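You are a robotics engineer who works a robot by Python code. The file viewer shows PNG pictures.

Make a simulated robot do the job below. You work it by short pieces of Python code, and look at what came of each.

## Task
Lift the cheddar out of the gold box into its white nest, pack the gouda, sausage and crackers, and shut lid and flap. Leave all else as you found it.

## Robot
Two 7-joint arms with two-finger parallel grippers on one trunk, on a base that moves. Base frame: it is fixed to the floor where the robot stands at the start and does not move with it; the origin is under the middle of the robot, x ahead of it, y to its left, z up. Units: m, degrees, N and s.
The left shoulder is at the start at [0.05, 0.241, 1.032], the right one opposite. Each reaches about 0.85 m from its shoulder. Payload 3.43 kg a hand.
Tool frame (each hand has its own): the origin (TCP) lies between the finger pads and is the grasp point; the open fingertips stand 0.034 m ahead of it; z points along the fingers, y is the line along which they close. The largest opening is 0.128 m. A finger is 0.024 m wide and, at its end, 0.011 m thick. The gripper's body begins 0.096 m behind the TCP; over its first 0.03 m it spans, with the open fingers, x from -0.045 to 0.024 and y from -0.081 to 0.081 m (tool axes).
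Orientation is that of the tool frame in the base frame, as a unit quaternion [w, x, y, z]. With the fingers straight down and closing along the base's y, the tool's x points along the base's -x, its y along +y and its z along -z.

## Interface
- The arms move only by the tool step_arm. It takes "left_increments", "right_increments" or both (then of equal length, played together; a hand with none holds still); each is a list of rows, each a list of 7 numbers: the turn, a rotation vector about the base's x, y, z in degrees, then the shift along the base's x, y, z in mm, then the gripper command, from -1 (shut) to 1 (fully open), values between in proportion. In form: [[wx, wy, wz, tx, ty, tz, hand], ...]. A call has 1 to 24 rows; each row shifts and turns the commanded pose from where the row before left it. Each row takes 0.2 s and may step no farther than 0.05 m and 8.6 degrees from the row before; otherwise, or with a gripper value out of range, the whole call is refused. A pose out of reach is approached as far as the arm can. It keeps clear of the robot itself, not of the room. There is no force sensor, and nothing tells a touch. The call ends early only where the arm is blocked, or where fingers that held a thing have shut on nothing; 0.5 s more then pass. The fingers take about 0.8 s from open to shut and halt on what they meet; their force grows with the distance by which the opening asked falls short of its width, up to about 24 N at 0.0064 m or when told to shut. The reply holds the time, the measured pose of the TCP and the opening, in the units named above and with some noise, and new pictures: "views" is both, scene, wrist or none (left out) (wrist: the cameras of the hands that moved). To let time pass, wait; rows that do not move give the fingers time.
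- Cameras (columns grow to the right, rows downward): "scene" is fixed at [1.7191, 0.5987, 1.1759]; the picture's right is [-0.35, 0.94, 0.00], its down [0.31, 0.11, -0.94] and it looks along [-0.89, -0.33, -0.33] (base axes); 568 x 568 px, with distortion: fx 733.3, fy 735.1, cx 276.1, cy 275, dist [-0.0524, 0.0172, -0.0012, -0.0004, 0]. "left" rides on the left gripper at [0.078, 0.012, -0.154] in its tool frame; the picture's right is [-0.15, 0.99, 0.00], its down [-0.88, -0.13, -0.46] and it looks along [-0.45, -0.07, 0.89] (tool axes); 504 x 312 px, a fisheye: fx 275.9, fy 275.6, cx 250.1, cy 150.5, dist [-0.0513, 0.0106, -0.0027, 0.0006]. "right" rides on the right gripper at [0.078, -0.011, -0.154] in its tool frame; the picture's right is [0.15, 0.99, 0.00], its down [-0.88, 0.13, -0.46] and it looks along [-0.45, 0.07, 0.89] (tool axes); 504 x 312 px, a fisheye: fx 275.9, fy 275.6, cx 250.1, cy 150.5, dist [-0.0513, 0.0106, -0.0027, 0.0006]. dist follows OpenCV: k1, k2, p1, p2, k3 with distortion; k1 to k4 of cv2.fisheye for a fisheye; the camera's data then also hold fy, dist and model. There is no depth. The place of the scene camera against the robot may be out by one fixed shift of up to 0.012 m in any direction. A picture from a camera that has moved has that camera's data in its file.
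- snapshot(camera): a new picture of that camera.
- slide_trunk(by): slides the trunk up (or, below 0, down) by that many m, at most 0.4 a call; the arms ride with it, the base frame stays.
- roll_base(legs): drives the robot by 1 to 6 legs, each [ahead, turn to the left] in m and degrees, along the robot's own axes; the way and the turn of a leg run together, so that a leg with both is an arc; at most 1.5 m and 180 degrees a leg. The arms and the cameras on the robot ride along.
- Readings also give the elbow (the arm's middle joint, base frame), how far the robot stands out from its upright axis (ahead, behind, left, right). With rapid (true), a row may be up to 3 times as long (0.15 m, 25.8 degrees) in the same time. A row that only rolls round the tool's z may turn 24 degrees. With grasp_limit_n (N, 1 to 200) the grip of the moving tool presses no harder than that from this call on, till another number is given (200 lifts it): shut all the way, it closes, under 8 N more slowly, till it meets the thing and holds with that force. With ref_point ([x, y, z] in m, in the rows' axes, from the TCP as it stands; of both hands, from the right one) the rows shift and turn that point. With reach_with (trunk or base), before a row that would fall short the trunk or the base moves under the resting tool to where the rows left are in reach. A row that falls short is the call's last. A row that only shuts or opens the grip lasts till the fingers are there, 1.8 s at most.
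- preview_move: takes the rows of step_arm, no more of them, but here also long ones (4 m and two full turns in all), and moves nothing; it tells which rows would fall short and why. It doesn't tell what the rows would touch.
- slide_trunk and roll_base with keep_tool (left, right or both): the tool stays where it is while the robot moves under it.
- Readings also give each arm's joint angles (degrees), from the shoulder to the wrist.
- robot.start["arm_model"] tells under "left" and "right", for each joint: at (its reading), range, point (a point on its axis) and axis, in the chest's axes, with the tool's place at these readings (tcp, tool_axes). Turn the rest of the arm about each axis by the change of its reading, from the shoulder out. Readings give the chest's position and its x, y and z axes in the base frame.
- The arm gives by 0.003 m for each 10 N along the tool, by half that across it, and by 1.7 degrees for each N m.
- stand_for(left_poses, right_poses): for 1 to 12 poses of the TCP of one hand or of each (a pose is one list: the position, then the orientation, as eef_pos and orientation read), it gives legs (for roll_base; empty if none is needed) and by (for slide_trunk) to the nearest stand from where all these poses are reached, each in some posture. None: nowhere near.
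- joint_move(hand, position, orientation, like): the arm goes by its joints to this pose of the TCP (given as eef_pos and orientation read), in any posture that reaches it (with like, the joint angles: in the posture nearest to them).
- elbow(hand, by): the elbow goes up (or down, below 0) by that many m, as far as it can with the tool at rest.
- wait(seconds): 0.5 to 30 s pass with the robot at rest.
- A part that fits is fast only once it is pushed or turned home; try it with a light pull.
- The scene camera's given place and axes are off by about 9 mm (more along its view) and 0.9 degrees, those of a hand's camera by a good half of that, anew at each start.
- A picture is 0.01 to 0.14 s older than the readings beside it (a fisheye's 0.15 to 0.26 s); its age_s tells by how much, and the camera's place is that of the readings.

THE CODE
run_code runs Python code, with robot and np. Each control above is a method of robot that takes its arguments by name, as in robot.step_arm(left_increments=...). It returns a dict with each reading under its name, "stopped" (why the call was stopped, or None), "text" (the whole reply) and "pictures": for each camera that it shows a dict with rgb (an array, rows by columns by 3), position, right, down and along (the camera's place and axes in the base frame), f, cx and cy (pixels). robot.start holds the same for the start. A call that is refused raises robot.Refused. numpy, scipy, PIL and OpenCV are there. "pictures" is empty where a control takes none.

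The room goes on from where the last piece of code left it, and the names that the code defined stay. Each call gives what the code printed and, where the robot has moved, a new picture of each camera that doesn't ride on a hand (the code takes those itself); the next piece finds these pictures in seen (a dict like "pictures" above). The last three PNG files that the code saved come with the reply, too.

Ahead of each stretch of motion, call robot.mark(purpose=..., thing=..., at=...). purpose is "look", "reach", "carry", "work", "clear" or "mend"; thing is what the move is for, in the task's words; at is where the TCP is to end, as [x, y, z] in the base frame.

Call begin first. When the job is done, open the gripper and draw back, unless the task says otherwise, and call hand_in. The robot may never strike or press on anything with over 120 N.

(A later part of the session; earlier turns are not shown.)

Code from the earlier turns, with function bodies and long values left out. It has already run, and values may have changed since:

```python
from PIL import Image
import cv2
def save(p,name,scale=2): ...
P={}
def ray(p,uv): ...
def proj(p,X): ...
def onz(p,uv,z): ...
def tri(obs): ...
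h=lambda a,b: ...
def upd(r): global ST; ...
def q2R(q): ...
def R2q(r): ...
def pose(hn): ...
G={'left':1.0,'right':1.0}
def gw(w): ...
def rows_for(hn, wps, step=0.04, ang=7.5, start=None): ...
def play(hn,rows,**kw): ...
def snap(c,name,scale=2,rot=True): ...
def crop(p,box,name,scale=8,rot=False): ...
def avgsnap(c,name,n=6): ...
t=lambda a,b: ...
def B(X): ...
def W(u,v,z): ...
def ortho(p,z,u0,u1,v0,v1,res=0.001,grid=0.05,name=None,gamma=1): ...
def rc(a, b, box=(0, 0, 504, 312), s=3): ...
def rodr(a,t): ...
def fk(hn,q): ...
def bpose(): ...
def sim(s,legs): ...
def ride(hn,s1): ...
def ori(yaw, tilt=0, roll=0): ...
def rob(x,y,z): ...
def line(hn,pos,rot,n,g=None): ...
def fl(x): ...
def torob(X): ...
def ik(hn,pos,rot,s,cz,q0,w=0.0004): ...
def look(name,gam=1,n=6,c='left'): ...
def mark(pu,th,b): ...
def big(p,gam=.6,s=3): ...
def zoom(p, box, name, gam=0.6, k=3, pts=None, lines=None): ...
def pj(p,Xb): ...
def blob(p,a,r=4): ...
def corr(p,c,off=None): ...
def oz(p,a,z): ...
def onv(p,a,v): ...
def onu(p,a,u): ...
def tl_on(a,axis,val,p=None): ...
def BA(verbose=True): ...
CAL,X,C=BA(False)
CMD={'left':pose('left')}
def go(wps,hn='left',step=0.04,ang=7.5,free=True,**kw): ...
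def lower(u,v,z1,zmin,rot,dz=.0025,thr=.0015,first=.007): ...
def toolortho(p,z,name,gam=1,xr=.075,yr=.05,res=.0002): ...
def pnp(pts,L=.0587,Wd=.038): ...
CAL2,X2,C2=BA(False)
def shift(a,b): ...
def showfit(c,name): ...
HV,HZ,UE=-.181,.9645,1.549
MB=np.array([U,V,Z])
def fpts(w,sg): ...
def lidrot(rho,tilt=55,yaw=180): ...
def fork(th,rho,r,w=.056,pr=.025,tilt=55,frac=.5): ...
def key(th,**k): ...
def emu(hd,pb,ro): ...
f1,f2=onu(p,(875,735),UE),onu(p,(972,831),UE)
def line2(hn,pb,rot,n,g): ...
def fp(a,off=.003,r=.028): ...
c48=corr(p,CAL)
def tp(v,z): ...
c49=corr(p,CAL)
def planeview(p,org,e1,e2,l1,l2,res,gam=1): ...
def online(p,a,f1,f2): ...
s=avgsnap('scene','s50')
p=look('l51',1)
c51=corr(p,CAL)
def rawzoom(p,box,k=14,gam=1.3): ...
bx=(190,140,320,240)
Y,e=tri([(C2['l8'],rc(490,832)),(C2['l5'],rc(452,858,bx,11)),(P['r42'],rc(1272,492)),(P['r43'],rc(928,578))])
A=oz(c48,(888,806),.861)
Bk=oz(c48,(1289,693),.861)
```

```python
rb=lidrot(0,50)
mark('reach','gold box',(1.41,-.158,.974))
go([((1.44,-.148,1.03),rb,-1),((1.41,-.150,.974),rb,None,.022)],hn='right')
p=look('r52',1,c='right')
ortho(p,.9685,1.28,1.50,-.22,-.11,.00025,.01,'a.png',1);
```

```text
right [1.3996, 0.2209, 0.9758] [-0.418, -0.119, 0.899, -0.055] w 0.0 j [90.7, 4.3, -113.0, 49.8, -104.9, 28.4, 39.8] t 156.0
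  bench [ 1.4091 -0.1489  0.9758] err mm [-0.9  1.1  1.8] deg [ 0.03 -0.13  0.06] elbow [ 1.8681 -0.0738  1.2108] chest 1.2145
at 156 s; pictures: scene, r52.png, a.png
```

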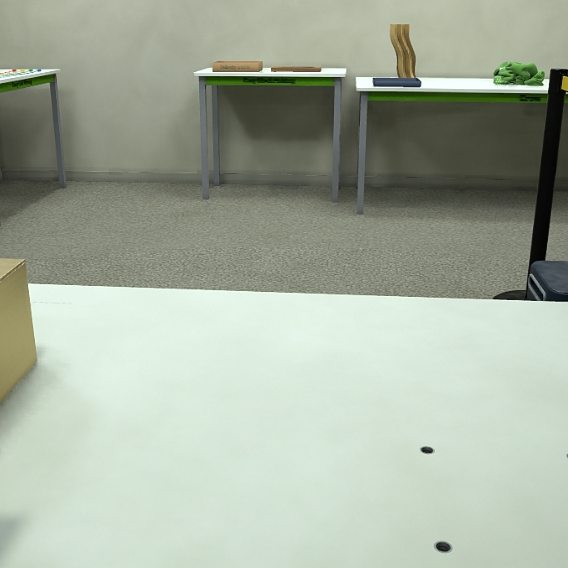

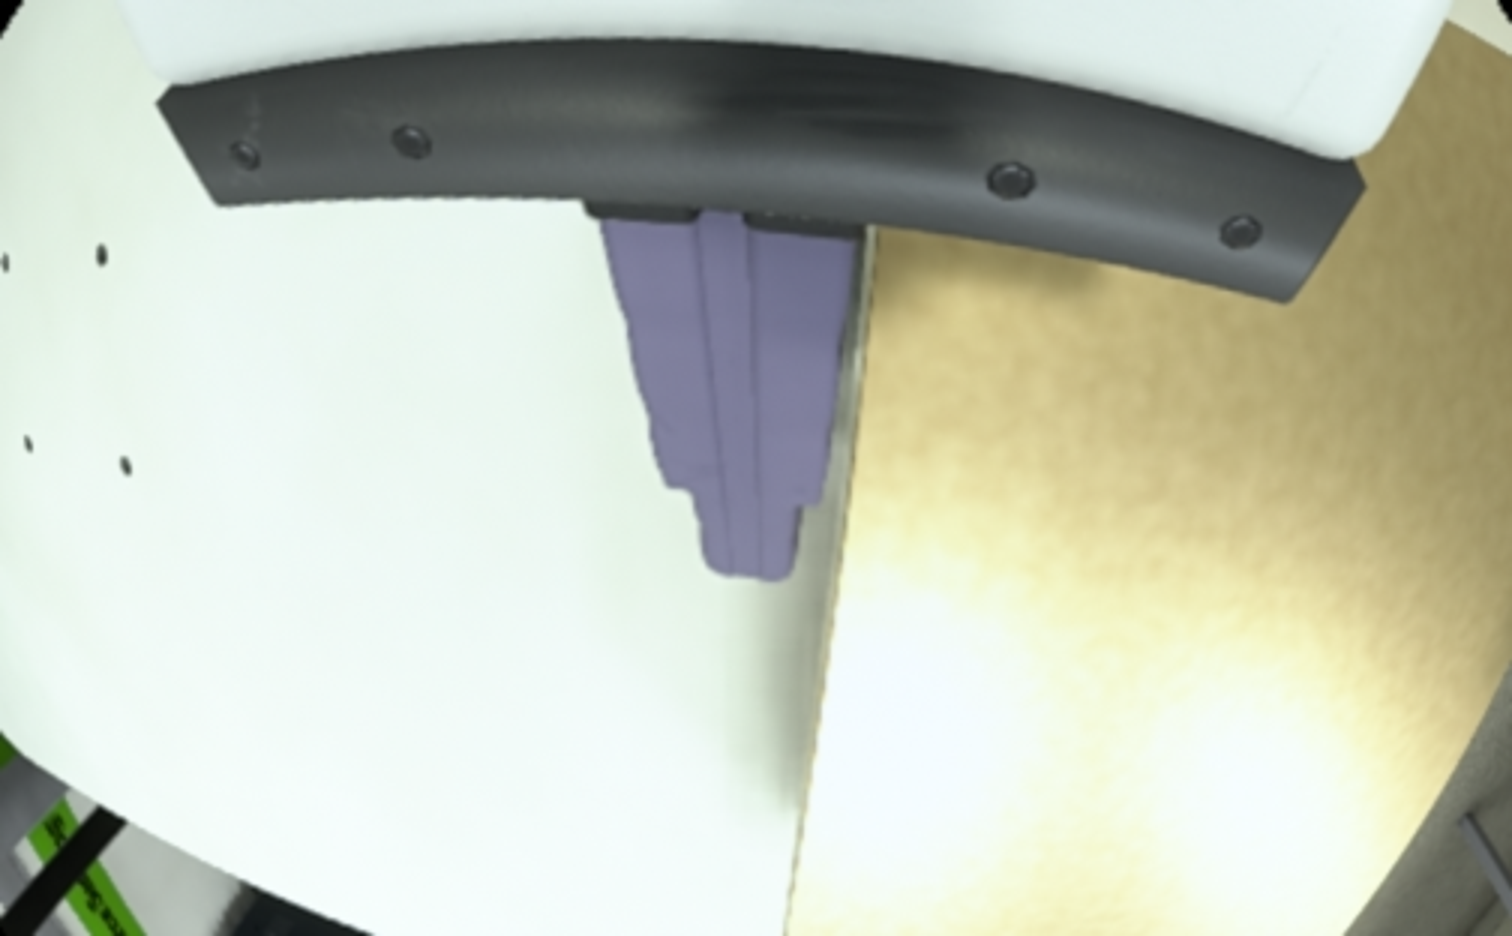

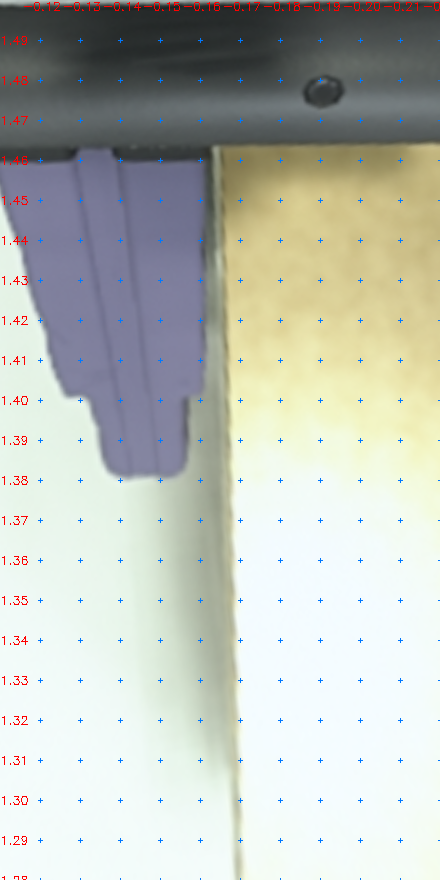

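```python
def both(dl,dr,n):
    a=[[0,0,0,*fl(W(*dl)*1000/n),G['left']]]*n; b=[[0,0,0,*fl(W(*dr)*1000/n),G['right']]]*n
    r=upd(robot.step_arm(left_increments=a,right_increments=b))
    for hn,d in (('left',dl),('right',dr)):
        CMD[hn]=(CMD[hn][0]+W(*d),CMD[hn][1]); pm,rm=pose(hn)
        print(hn,B(pm),'err',(B(pm-CMD[hn][0])*1000).round(1),B((rm*CMD[hn][1].inv()).as_rotvec(degrees=True)).round(2))
    return r
mark('work','flap',tp(-.409,.934))
both((0,.001,0),(0,-.011,0),4)
both((0,.004,0),(0,-.004,0),2)
p=look('l53',1); c53=corr(p,CAL)
Image.fromarray(np.hstack([ortho(c,z,1.36,1.50,-.435,-.39,.0002,.01,None,1) for c in (c51,c53) for z in (.968,.925,.861)])).save('a.png')
p=look('r53',1,c='right')
```

```text
left [ 1.3853 -0.4238  0.9632] err [-0.9 -2.8 -2.1] [-0.17 -0.11  0.16]
right [ 1.4077 -0.1592  0.9743] err [-2.   1.4 -0.3] [ 0.02 -0.09  0.04]
left [ 1.3851 -0.423   0.965 ] err [-1.1 -6.  -0.3] [-0.86 -0.16  0.34]
right [ 1.4079 -0.1596  0.9744] err [-1.8  5.  -0.2] [ 0.34 -0.13 -0.36]
at 158 s; pictures: scene, l53.png, a.png, r53.png
```

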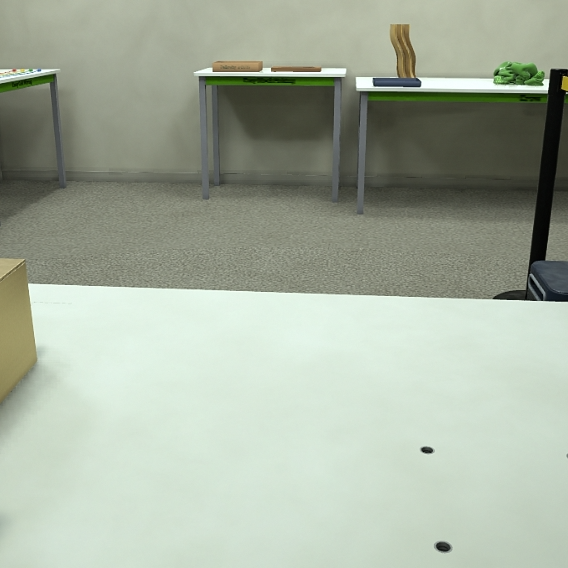

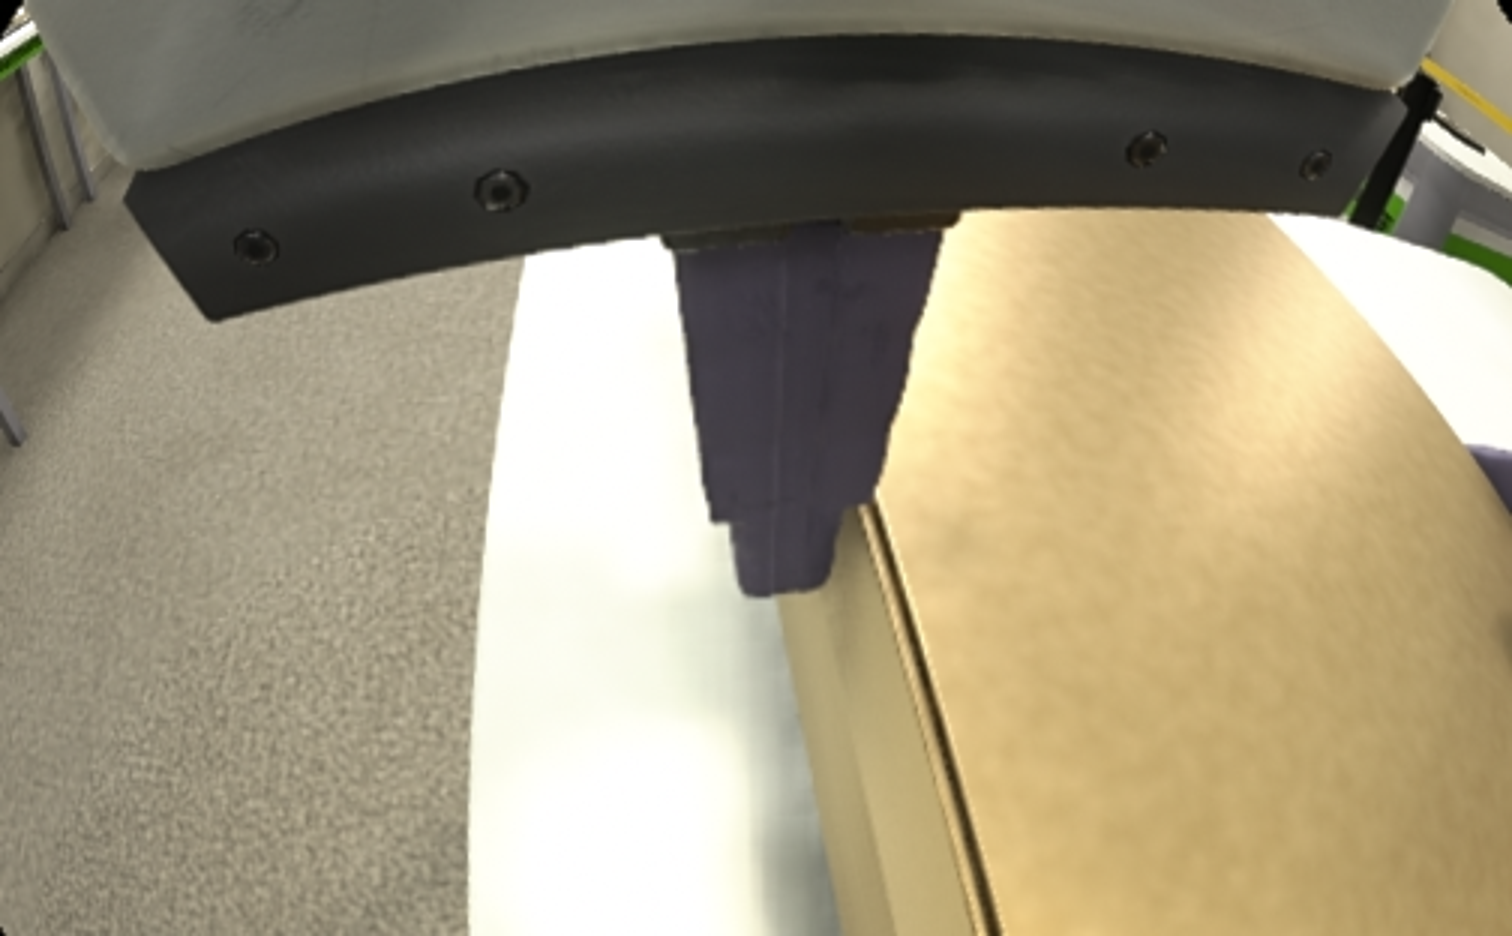

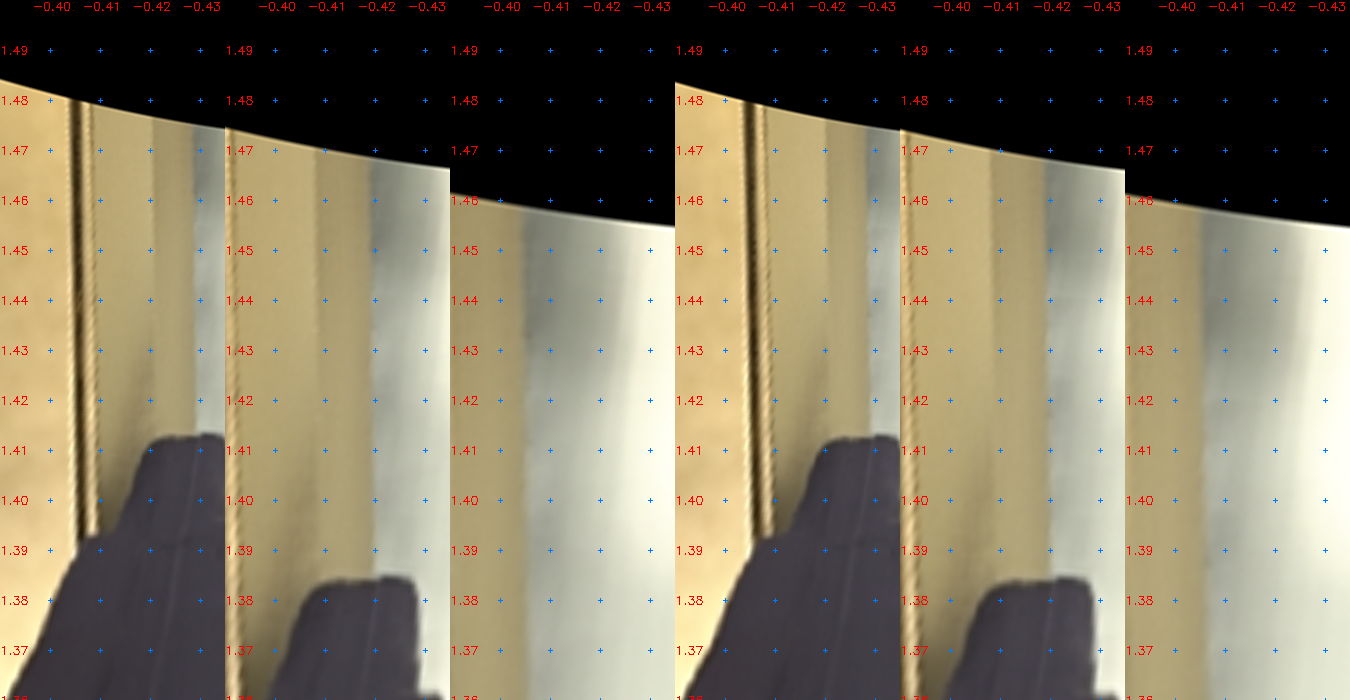

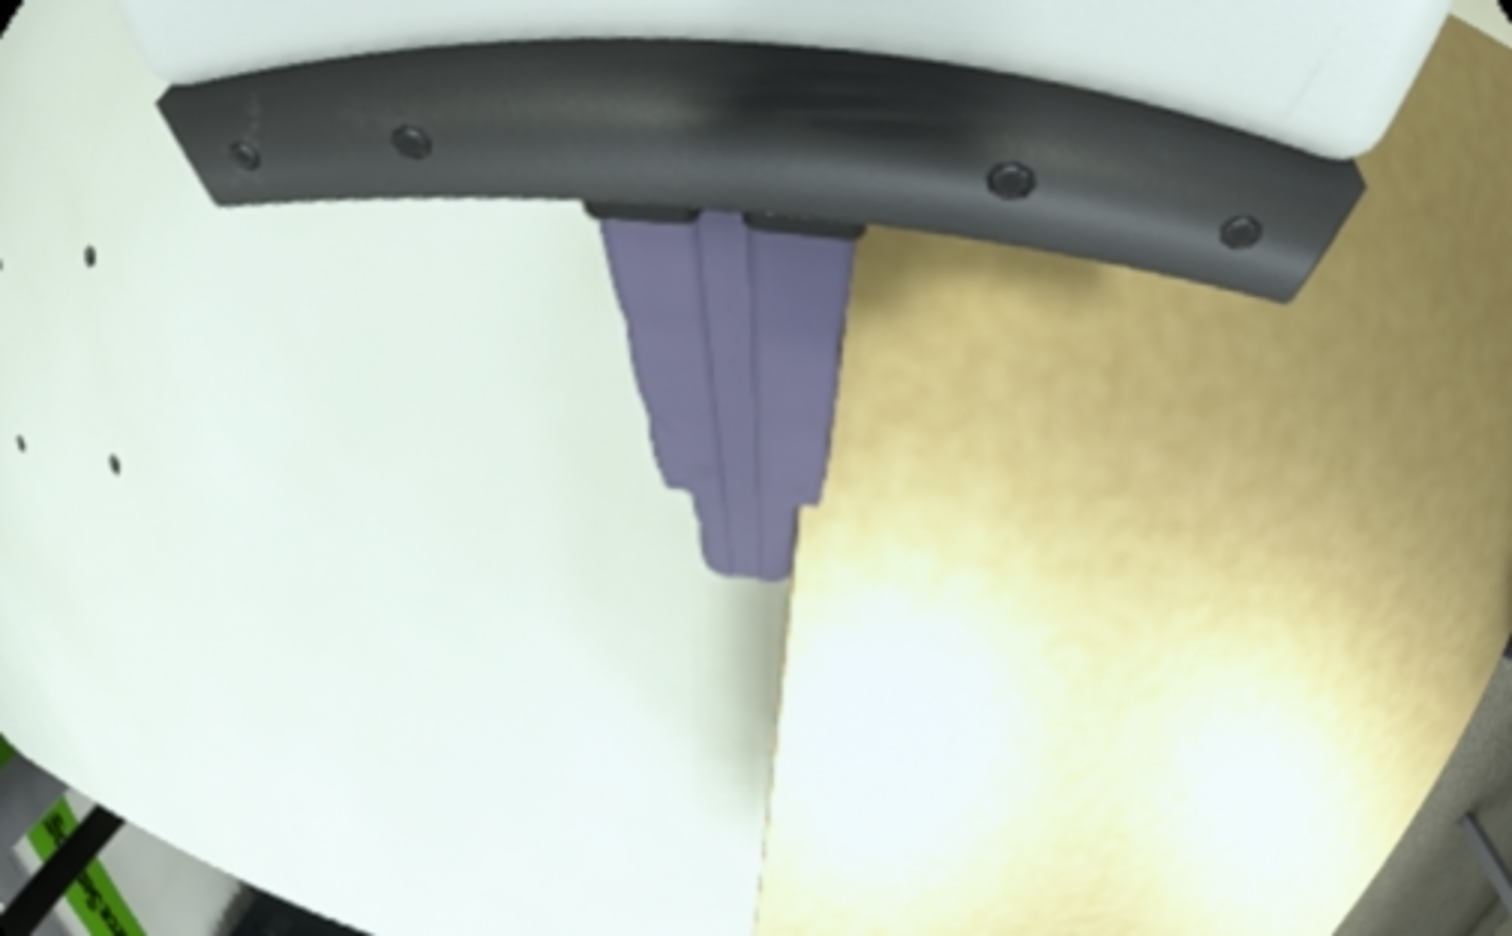

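```python
mark('clear','flap',tp(-.419,.934))
both((0,-.005,0),(0,.0055,0),2)
go([(B(CMD['left'][0])+[0,-.010,0],None,None,.005)])
r=upd(robot.wait(seconds=0.5))
p=look('l54',1); c54=corr(p,CAL)
Image.fromarray(np.hstack([ortho(c,z,1.36,1.50,-.435,-.39,.0002,.01,None,1) for c in (c53,c54) for z in (.968,.925,.861)])).save('a.png')
```

```text
left [ 1.3838 -0.4232  0.9645] err [-2.4 -1.2 -0.8] [-0.31 -0.1   0.05]
right [ 1.4097 -0.1595  0.973 ] err [-0.  -0.4 -1.6] [-0.03 -0.08 -0.06]
left [1.4496, -0.0594, 0.9644] [-0.054, 0.98, 0.139, -0.131] w 0.0 j [83.1, 35.6, -81.5, 63.4, 76.8, -76.3, 53.4] t 160.1
  bench [ 1.3848 -0.4326  0.9644] err mm [-1.4 -0.6 -0.9] deg [0.08 0.09 0.14] elbow [ 1.6441 -0.6872  1.1843] chest 1.2145
at 161 s; pictures: scene, l54.png, a.png
```

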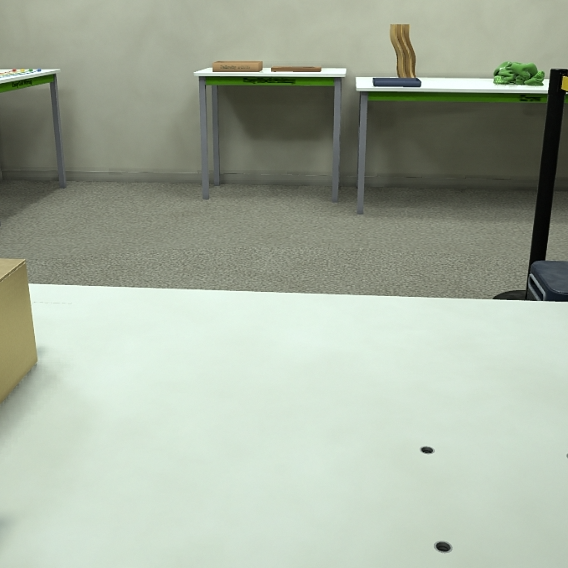

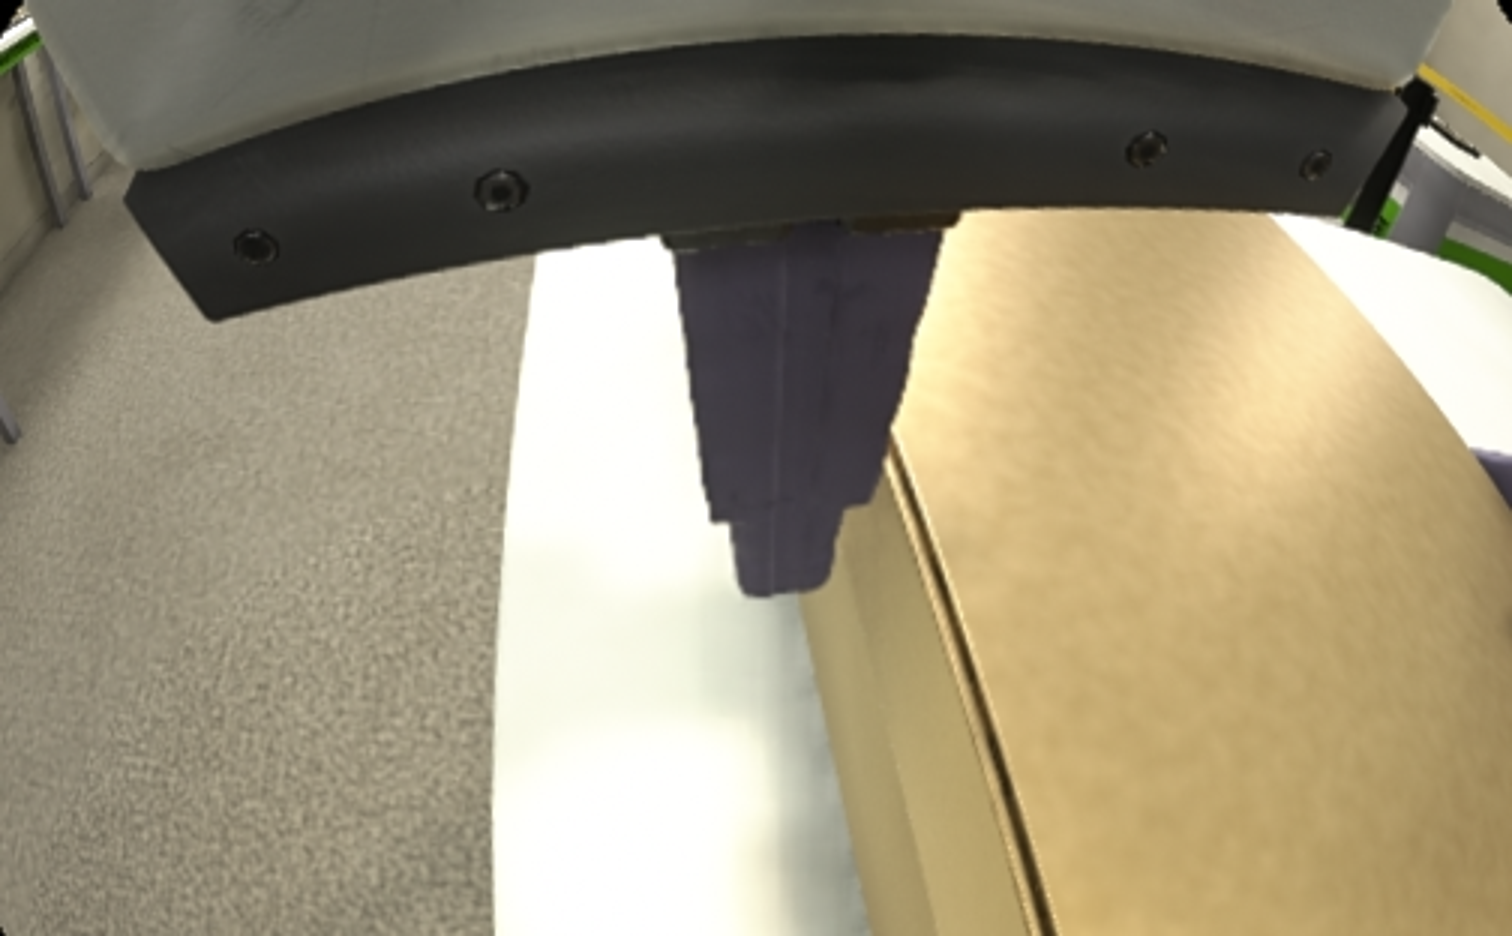

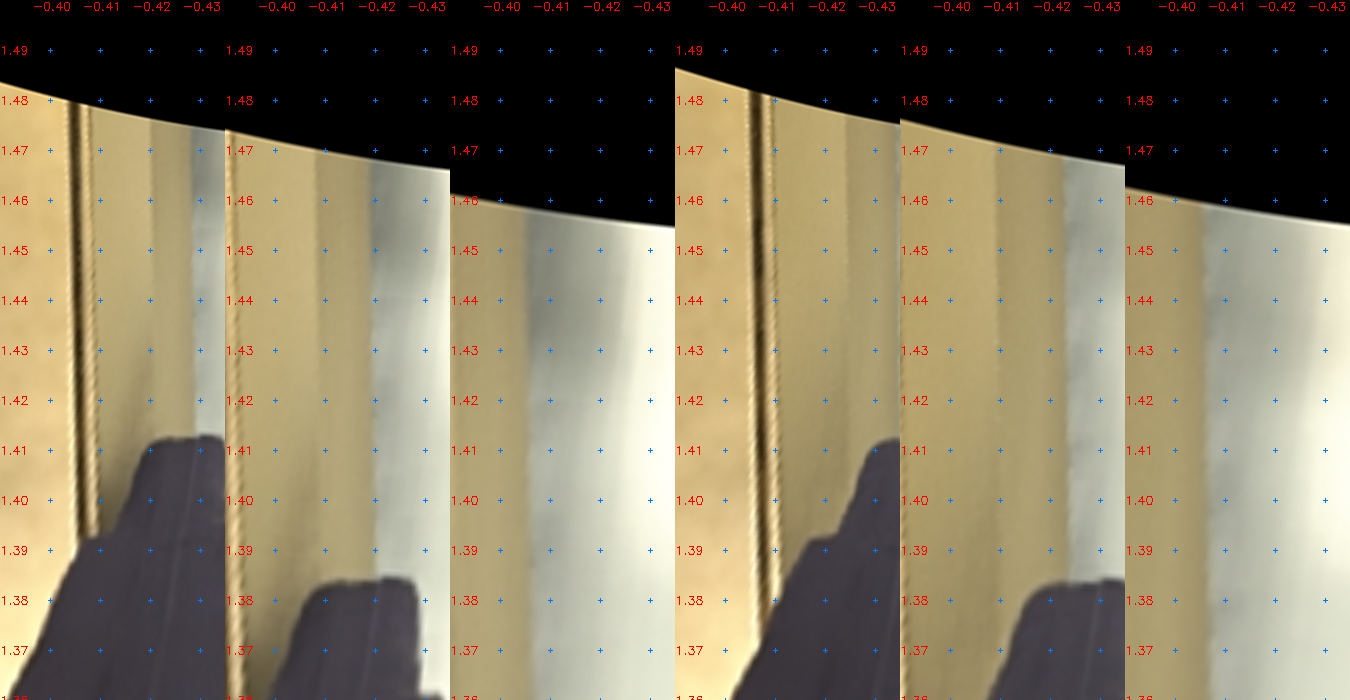

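```python
mark('clear','flap',(1.63,-.45,1.10))
def seg(p,r,pb,rot,n,g):
    rv=(rot*r.inv()).as_rotvec(degrees=True); return [[*map(float,rv/n),*map(float,(W(*pb)-p)/n*1000),g]]*n
l1=(1.41,-.452,1.045); r1_=(1.46,-.135,1.055)
a=seg(*CMD['left'],l1,ori(180,16,-4),4,-1.0)+seg(W(*l1),ori(180,16,-4),(1.63,-.45,1.10),ori(180,27),7,1.0)
b=seg(*CMD['right'],r1_,rb,4,-1.0)+seg(W(*r1_),rb,(1.72,-.08,1.12),lidrot(0,48),7,1.0)
pv=robot.preview_move(left_increments=a,right_increments=b)['text'];print(pv)
if 'every row' in pv:
    r=upd(robot.step_arm(left_increments=a,right_increments=b)); G.update(left=1.0,right=1.0)
    r=upd(robot.wait(seconds=2.0)); print(r['text'])
    CMD['left']=pose('left');CMD['right']=pose('right')
    p=look('l55',1); c55=corr(p,CAL); cx_,cy_=pj(c55,[[1.549,-.405,.94]])[0].astype(int)
    zoom(p,(max(cx_-150,0),max(cy_-150,0),cx_+150,min(cy_+130,936)),'a.png',1,4)
    p=look('r55',1,c='right')
```

```text
every row is in reach
time_s: 165.5
left_eef_pos: [1.6906, -0.0153, 1.0989]
left_orientation: [0.032, 0.964, 0.127, -0.23]
left_grip_width: 0.1279
left_joint angles: [104.0, 45.0, -84.8, 127.7, 81.0, -103.4, 103.9]
left_elbow: [1.7933, -0.2845, 1.2715]
right_eef_pos: [1.6804, 0.3692, 1.119]
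right_orientation: [-0.404, -0.116, 0.906, -0.055]
right_grip_width: 0.1277
right_joint angles: [126.2, 63.2, -117.0, 130.3, -111.3, 49.8, 54.0]
right_elbow: [2.0437, 0.6441, 1.2988]
trunk travel left (down, up): [-0.386, 0.015]
robot x, y, heading: [2.1414, 0.1126, 170.5]
stands out: [0.557, 0.28, 0.507, 0.576]
chest position: [2.1406, 0.1098, 1.2145]
chest axes: [[-0.9866, 0.1629, 0.0], [-0.1629, -0.9866, 0.0], [0.0, 0.0, 1.0]]
at 166 s; pictures: scene, l55.png, a.png, r55.png
```

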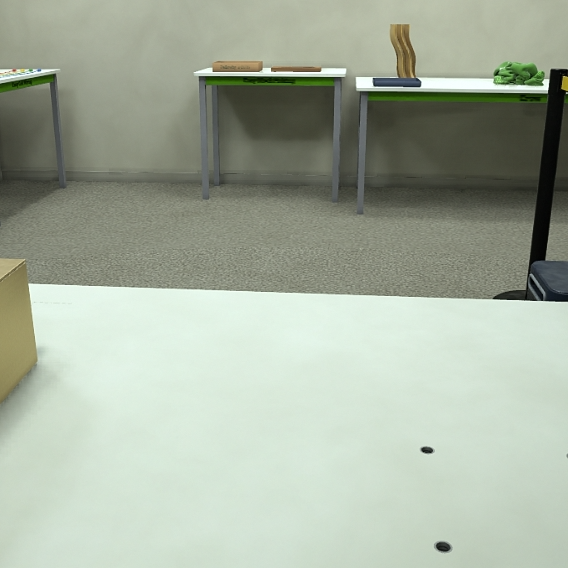

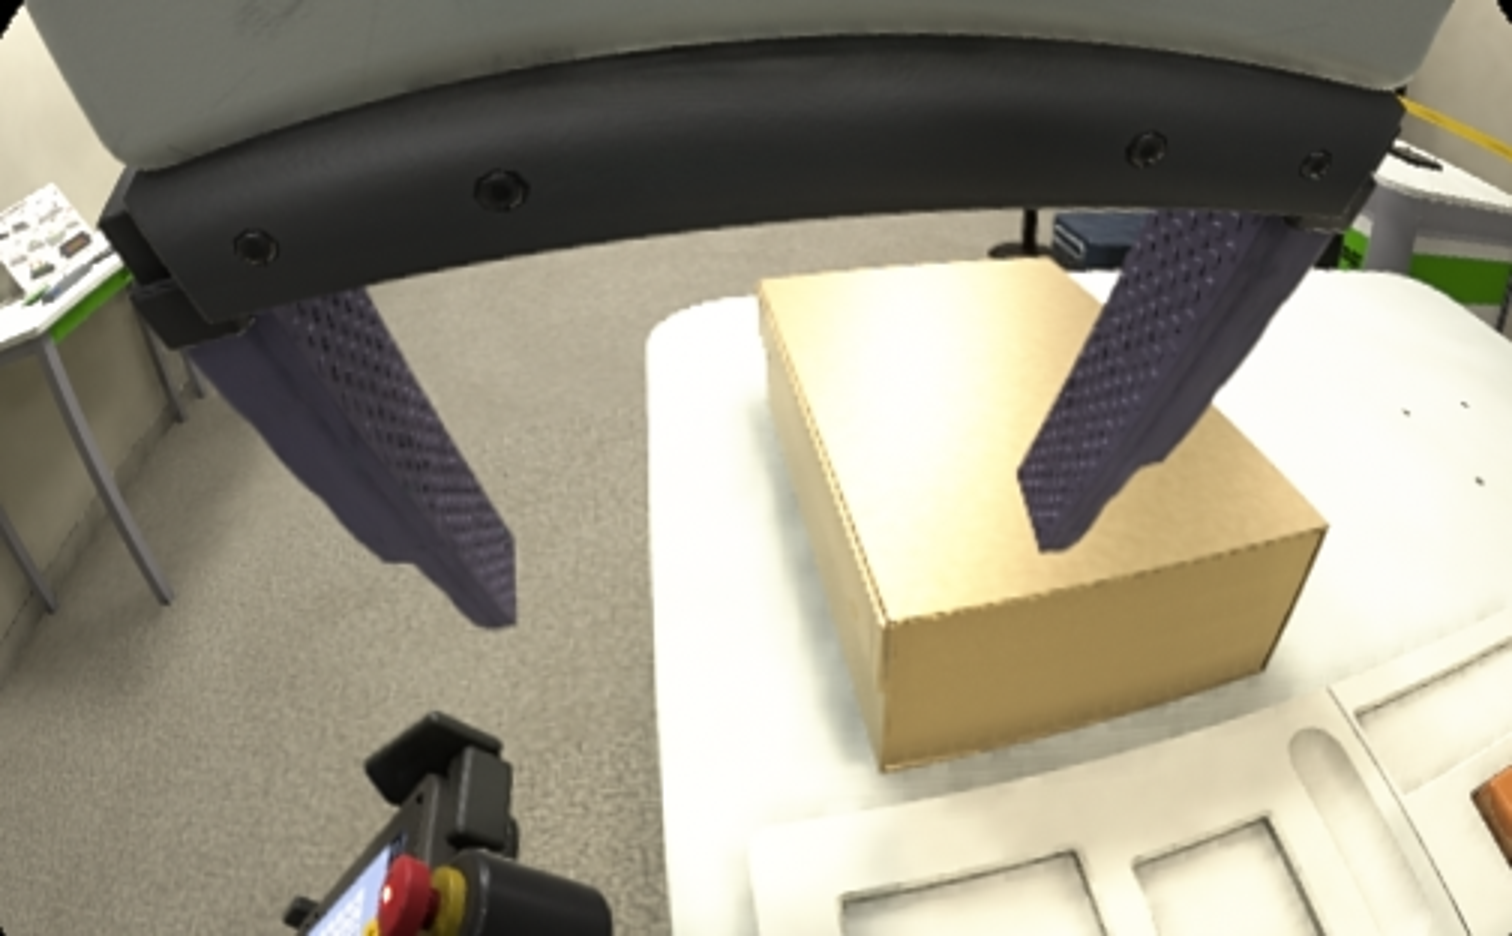

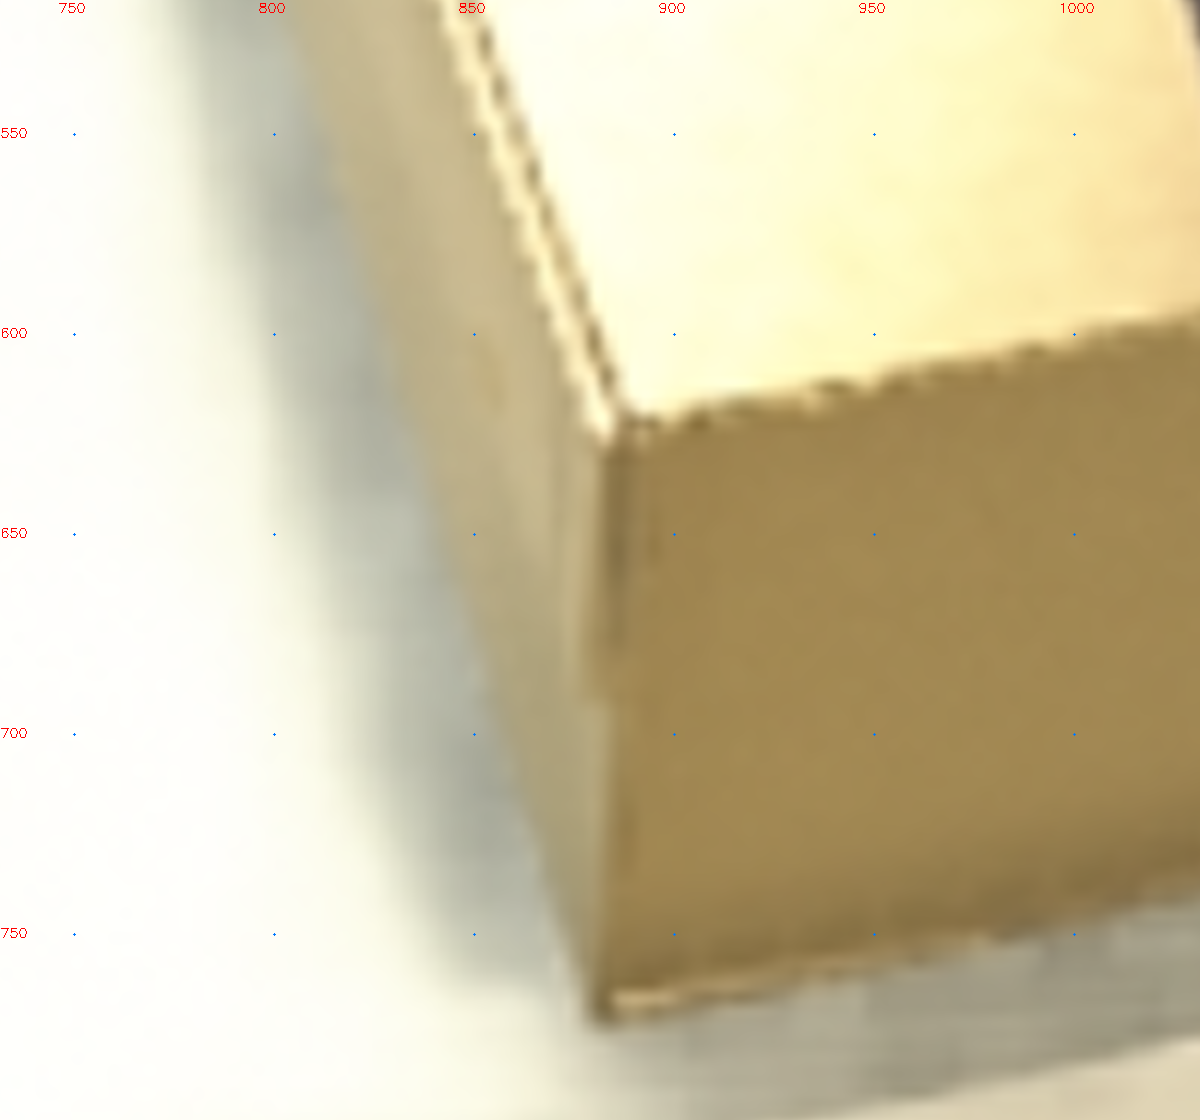

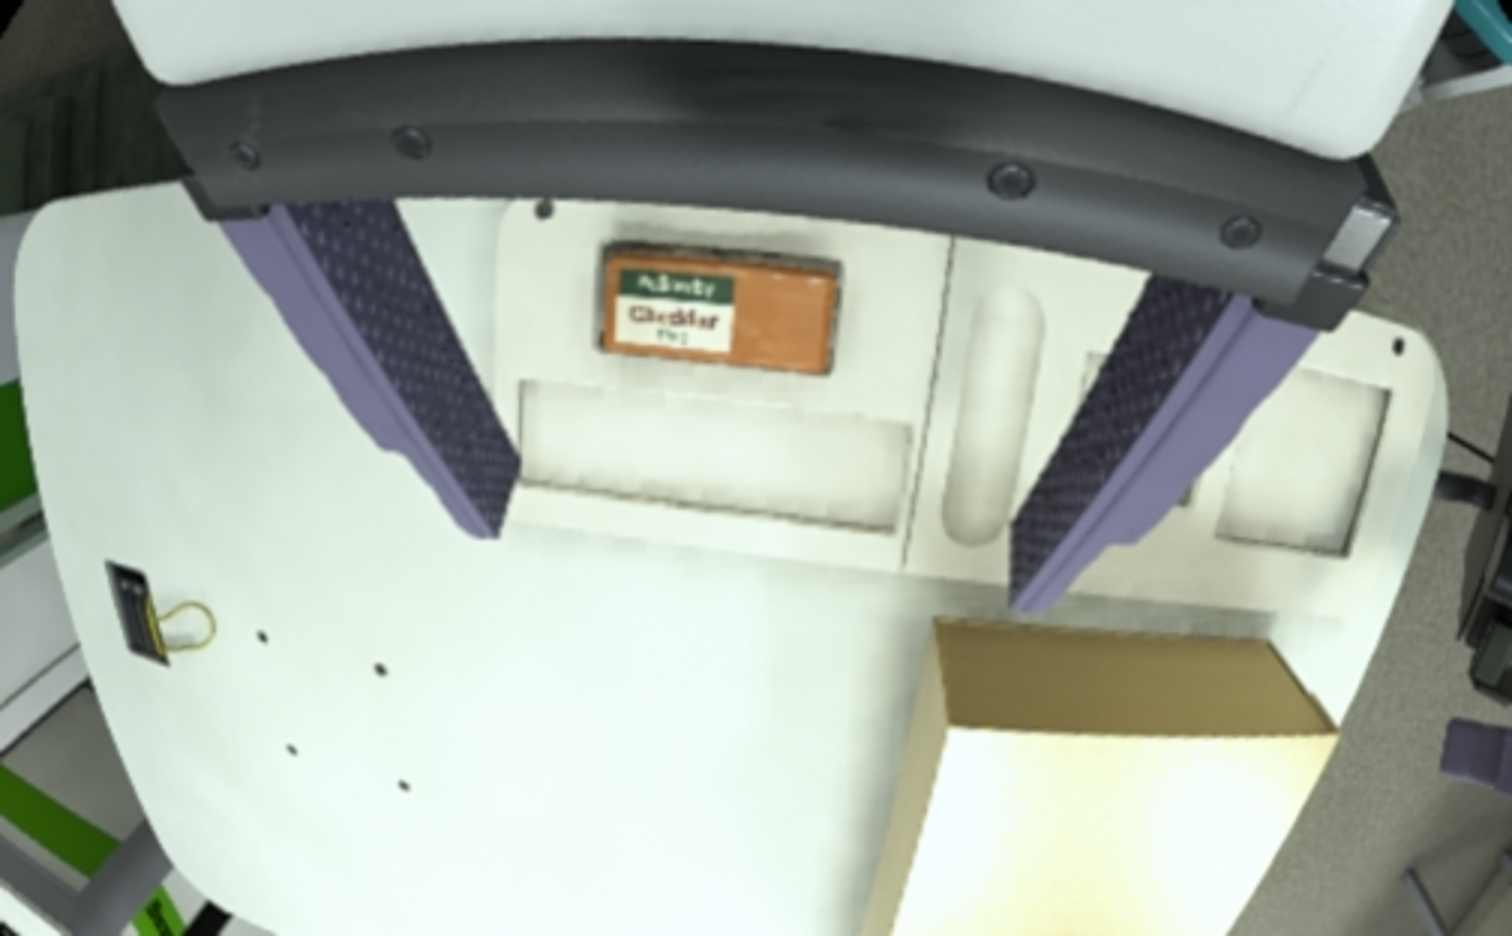

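Request:
hand_in()

```text
Handed in.
```

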